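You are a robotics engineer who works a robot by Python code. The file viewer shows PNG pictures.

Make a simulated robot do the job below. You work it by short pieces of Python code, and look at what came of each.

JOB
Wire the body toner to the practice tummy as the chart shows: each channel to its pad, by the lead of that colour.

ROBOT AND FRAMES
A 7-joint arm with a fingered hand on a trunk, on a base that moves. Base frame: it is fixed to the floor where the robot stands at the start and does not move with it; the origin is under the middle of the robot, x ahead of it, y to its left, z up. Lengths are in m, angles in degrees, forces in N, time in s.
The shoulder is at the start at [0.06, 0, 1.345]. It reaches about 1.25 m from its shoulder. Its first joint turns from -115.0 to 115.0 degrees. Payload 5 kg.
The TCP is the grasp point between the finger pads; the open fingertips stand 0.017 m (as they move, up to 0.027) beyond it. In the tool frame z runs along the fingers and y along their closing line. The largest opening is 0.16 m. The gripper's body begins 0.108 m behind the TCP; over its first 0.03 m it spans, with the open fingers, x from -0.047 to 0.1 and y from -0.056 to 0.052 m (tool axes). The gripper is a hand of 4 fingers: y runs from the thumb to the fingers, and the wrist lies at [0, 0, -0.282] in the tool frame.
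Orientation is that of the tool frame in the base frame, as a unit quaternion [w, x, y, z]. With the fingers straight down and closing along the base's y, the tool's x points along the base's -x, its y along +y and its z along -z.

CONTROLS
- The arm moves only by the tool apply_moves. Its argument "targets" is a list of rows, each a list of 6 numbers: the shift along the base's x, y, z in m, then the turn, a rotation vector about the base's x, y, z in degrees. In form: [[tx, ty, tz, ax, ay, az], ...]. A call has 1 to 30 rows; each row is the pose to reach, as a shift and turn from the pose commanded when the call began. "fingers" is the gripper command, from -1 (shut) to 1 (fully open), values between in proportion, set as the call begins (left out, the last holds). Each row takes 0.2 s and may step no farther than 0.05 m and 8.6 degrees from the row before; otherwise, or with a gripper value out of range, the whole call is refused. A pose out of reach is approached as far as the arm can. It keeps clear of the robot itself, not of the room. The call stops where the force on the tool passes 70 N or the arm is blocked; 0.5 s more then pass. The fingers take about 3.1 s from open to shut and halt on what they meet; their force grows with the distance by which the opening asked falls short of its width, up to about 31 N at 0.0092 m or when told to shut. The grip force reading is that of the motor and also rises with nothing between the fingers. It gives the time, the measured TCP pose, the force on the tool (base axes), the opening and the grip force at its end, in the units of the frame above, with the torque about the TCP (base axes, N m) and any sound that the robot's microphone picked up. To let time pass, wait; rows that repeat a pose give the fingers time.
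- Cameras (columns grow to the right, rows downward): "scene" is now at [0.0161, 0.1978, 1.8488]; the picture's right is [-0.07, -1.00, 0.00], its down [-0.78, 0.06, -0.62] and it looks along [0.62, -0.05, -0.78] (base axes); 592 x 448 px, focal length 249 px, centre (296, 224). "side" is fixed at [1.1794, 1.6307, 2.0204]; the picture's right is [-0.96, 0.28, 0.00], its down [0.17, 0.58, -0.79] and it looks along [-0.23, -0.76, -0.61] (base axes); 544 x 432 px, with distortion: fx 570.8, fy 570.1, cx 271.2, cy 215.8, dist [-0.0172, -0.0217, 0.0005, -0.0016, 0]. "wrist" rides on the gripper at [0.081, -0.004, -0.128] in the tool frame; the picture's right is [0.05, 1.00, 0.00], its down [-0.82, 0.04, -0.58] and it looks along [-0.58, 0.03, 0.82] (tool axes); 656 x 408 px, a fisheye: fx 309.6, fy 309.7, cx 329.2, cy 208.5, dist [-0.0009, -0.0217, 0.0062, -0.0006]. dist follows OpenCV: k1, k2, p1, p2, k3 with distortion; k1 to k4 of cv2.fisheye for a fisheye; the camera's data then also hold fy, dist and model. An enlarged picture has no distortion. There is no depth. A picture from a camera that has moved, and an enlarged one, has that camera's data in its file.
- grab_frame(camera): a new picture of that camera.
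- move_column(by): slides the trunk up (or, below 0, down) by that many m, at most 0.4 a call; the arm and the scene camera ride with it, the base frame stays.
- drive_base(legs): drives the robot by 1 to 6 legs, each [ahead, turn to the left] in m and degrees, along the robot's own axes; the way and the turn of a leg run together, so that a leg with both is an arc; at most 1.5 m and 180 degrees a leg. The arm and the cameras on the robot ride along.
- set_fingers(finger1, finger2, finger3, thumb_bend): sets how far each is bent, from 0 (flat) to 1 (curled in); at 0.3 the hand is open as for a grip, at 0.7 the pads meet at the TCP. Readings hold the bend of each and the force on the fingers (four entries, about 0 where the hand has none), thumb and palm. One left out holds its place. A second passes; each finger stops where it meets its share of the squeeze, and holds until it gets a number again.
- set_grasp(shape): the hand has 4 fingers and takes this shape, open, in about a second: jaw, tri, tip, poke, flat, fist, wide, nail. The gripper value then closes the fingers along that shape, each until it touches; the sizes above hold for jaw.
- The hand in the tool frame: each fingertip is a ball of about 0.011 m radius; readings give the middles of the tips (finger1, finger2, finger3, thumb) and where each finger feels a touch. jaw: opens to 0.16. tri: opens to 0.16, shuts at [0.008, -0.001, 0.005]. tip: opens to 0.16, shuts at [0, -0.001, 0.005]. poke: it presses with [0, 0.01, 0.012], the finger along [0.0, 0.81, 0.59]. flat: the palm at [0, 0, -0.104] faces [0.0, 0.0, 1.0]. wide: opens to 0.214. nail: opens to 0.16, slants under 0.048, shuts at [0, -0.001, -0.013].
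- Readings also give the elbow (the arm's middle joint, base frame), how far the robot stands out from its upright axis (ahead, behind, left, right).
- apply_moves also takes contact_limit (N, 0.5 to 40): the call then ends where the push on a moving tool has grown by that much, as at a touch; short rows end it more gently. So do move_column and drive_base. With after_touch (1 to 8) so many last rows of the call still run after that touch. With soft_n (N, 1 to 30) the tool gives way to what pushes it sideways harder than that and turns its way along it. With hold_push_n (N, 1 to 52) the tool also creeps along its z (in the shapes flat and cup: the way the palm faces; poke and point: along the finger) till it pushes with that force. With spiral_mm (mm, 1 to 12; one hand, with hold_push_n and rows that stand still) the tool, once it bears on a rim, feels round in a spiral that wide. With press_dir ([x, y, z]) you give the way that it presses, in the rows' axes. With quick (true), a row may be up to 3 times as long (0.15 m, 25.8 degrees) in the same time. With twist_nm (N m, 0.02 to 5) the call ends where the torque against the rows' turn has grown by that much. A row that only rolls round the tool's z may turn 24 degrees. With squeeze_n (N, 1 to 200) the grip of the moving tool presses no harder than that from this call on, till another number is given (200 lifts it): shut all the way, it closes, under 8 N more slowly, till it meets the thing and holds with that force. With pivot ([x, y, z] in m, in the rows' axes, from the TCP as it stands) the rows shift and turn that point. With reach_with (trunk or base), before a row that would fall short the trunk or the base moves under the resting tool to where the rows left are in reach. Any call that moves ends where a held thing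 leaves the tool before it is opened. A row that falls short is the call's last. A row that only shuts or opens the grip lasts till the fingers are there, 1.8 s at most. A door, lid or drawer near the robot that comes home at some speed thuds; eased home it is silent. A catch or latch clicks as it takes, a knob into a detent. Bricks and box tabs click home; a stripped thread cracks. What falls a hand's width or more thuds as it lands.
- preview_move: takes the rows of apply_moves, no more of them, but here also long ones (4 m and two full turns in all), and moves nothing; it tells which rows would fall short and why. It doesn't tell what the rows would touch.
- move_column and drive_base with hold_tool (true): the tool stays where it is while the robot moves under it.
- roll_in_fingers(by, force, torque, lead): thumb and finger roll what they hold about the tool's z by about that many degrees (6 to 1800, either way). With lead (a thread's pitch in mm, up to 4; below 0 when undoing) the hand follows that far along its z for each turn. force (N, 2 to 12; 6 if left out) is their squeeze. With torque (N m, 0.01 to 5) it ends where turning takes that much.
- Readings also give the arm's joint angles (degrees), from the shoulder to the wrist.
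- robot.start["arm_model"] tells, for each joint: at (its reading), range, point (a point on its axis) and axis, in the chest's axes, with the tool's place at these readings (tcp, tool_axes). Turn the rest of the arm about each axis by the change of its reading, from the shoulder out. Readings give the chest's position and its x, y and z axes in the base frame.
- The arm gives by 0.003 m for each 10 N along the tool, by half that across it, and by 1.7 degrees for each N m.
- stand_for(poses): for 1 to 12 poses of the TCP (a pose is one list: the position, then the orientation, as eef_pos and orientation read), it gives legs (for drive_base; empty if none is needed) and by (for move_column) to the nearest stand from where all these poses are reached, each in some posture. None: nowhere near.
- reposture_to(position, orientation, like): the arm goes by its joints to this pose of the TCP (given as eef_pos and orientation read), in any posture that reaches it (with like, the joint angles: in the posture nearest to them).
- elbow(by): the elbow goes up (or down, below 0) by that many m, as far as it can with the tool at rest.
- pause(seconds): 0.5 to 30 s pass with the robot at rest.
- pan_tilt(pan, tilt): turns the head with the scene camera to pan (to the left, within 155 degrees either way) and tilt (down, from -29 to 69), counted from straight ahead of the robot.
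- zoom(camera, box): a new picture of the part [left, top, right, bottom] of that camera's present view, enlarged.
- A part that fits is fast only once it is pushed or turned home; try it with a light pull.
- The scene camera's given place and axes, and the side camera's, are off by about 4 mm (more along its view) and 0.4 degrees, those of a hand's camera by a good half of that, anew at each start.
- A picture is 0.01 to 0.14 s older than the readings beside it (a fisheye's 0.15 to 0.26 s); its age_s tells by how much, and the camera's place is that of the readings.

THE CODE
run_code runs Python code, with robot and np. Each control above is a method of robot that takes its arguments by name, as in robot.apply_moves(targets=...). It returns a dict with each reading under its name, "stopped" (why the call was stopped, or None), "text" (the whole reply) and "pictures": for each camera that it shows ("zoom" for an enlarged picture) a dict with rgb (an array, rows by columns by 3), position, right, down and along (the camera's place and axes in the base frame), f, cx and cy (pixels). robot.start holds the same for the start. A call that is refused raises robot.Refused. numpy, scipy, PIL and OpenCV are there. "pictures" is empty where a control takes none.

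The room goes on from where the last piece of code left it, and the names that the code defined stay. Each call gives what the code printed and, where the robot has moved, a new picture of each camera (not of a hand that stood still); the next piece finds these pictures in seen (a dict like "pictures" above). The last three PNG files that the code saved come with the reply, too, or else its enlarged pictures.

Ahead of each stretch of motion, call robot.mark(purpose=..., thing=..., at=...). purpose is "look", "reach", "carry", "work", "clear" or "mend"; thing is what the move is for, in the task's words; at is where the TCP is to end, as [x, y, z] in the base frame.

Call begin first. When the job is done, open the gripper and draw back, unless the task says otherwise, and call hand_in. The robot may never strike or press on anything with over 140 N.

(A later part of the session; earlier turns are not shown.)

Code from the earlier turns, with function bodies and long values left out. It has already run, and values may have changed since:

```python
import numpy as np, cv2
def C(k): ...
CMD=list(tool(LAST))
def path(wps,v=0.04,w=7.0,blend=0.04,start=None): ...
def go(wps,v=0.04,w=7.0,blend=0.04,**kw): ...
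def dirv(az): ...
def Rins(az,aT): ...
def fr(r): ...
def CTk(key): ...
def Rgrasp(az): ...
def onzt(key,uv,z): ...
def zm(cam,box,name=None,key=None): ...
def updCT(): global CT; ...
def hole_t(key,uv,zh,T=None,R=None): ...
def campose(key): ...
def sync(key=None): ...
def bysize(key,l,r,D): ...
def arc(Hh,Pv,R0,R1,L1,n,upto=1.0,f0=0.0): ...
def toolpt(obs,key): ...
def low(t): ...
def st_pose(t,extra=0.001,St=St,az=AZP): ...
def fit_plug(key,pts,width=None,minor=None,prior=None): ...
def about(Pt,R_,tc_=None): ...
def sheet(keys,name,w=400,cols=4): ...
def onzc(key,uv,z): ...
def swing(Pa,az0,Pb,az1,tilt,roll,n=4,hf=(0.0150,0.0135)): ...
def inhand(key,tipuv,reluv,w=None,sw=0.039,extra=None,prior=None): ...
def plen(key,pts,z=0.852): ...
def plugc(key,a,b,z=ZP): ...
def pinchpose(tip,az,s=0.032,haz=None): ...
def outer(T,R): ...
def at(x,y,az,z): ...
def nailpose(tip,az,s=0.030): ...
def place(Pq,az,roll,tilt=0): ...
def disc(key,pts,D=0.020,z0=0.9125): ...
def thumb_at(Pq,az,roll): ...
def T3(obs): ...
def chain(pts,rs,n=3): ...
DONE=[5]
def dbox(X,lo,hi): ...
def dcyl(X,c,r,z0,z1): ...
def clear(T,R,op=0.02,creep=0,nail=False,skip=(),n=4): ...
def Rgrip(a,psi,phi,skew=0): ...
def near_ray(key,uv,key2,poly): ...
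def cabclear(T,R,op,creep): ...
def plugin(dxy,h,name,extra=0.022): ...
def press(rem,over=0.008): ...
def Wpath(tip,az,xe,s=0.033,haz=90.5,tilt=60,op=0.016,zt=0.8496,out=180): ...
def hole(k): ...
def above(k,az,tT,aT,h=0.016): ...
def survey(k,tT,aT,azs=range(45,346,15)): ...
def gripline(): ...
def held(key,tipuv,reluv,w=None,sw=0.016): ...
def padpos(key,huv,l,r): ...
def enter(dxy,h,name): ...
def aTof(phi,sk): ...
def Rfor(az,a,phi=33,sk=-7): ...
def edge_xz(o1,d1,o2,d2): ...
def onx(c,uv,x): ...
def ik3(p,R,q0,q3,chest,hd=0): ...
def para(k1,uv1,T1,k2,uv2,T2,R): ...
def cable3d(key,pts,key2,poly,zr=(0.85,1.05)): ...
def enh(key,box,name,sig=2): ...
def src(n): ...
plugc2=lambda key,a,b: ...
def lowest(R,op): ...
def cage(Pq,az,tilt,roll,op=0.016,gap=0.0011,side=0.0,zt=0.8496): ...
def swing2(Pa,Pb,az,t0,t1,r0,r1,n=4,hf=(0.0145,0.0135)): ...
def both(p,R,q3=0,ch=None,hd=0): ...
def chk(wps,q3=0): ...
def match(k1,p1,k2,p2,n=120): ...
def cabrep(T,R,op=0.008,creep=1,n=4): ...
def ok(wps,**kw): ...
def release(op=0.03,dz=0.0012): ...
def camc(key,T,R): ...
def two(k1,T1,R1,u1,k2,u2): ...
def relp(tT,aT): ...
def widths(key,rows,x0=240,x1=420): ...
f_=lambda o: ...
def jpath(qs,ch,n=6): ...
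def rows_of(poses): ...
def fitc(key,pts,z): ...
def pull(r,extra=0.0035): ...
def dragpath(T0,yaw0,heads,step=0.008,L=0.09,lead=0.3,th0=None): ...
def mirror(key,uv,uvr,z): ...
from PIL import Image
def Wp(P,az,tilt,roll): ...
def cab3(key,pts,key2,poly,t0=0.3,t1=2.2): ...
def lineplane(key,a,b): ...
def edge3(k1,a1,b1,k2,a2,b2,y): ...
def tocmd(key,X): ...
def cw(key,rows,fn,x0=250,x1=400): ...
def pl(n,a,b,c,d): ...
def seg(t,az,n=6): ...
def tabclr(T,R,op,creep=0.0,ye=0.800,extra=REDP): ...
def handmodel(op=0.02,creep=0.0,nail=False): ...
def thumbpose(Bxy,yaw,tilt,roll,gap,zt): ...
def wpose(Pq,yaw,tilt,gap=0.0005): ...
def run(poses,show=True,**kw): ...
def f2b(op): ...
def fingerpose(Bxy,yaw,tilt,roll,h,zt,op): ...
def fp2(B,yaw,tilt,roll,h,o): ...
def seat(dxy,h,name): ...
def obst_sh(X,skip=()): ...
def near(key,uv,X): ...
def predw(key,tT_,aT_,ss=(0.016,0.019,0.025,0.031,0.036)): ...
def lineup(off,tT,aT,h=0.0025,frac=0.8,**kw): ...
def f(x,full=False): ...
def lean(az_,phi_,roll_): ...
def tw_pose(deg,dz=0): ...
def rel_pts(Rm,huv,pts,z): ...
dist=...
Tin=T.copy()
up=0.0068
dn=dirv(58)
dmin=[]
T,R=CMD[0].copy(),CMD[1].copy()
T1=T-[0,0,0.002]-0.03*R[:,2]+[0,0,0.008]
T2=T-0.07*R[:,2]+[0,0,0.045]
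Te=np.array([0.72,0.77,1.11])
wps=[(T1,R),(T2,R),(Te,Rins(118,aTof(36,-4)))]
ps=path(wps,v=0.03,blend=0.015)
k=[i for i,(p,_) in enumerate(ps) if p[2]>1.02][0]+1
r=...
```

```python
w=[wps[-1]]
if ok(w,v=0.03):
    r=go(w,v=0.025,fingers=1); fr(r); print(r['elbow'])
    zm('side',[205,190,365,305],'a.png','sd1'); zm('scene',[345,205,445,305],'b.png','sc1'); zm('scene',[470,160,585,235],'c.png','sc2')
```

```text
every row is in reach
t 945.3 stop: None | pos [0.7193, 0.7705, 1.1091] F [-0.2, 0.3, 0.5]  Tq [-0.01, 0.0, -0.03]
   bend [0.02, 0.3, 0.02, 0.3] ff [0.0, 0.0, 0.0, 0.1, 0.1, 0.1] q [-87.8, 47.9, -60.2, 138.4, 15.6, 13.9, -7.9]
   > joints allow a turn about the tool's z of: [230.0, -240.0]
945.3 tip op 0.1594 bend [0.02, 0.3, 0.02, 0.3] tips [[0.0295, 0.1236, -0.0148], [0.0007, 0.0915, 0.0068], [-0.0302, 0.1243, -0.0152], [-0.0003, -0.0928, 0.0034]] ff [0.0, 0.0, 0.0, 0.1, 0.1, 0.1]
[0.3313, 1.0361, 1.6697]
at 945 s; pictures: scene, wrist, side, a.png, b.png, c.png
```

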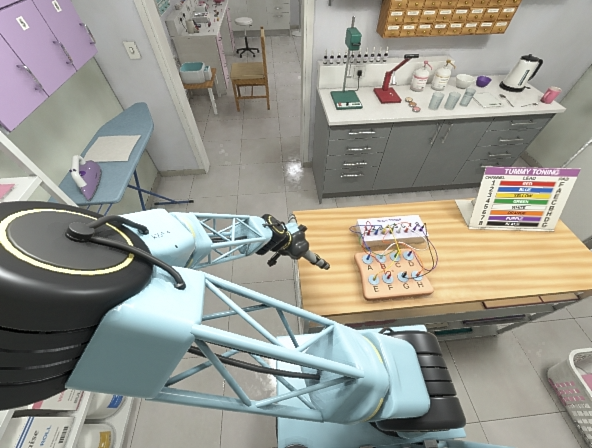

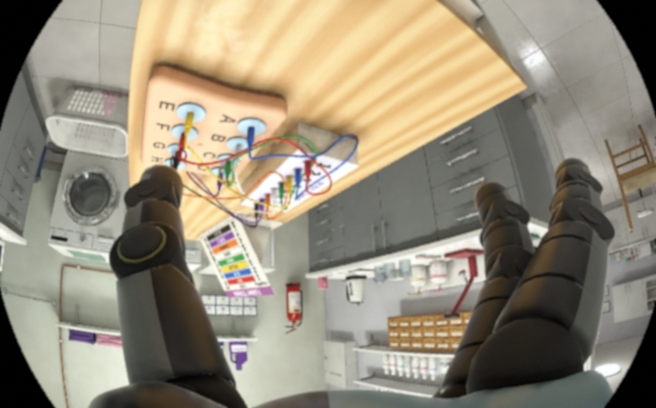

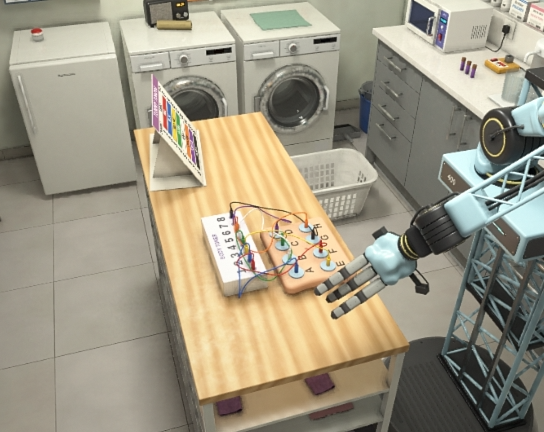

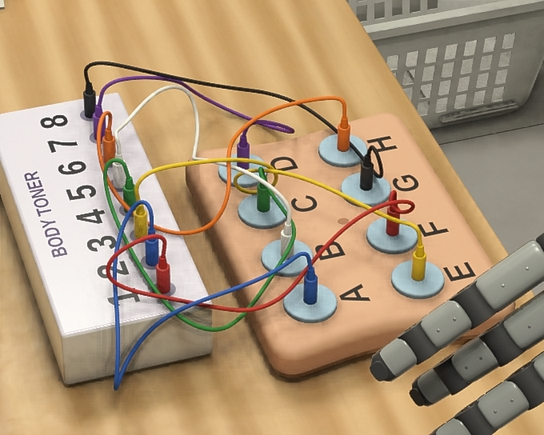

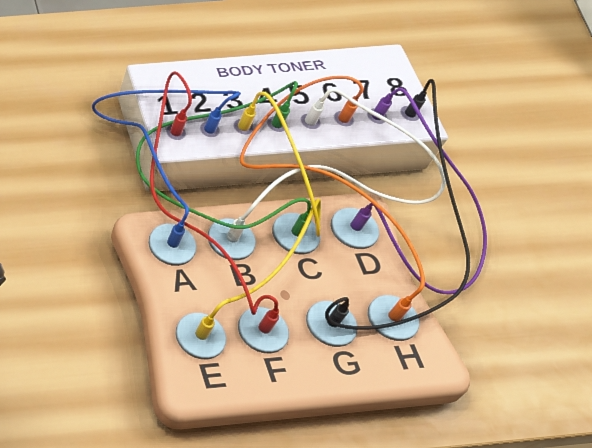

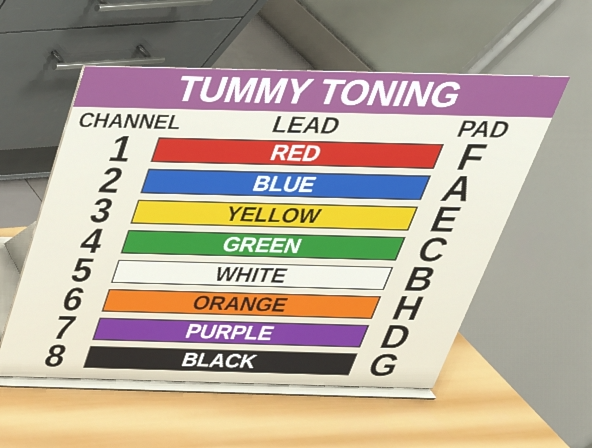

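```python
zm('side',[218,200,282,275],'a.png','sd2'); zm('side',[268,212,345,282],'b.png','sd3')
s0=robot.start['pictures']['side']['rgb']; s1=robot.grab_frame(camera='side')['pictures']['side']['rgb']
Image.fromarray(np.concatenate([s0,s1],1)).resize((1632,648),Image.BICUBIC).save('c.png')
```

```text
at 945 s; pictures: a.png, b.png, c.png
```

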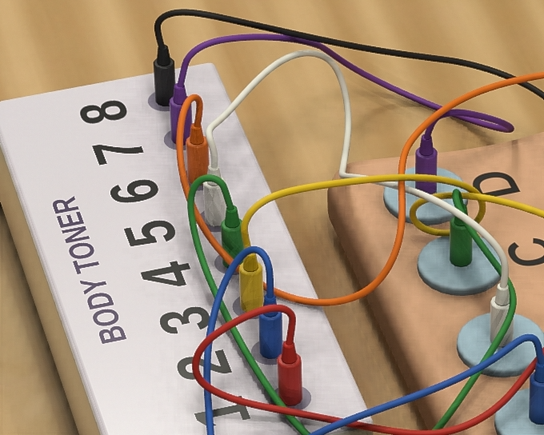

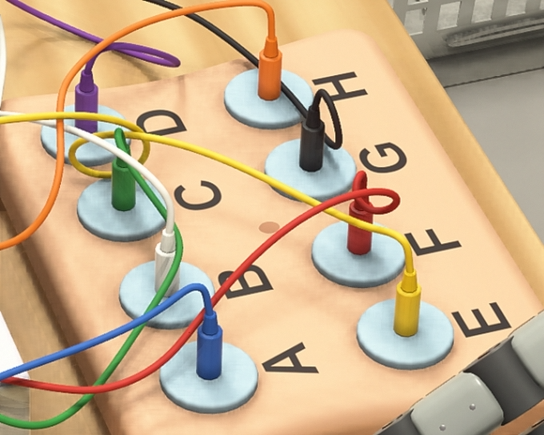

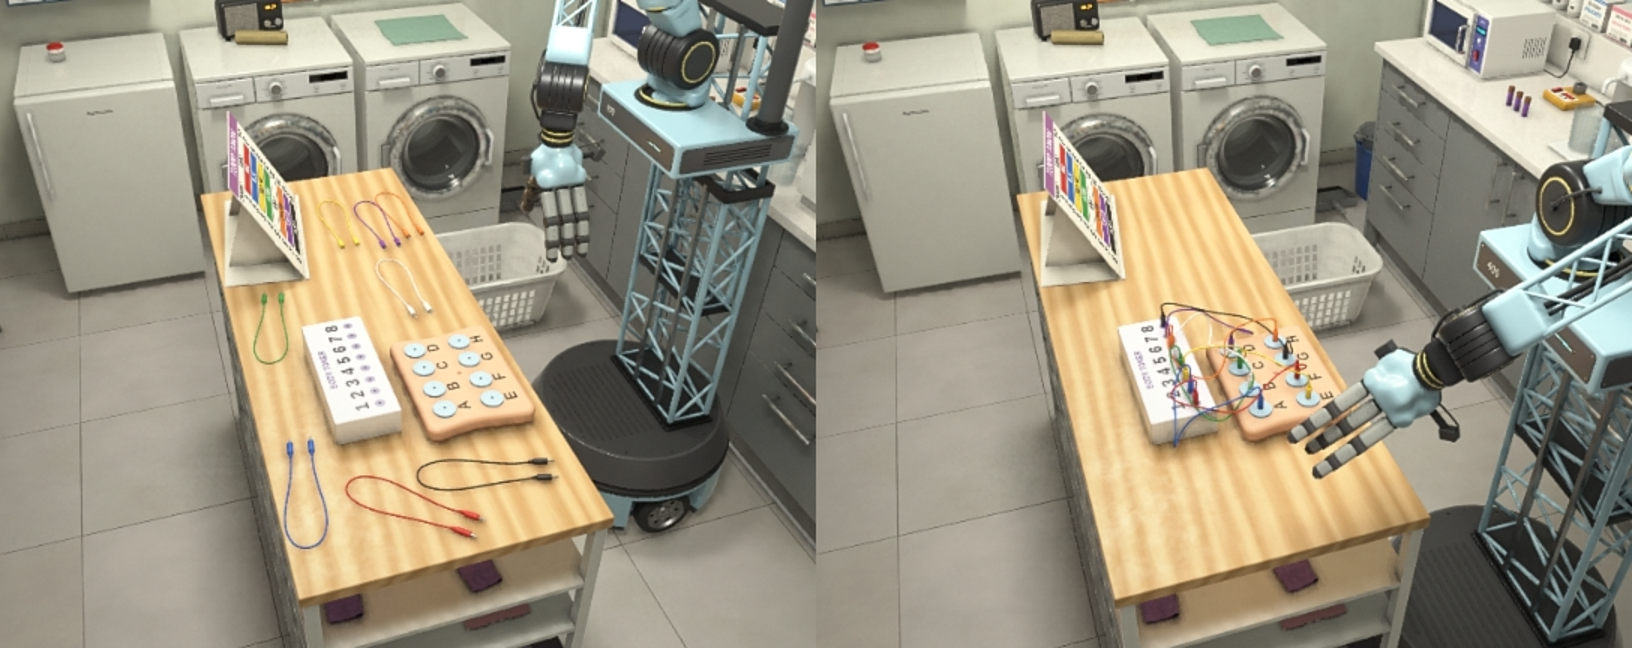

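Request:
hand_in()

```text
Handed in.
```

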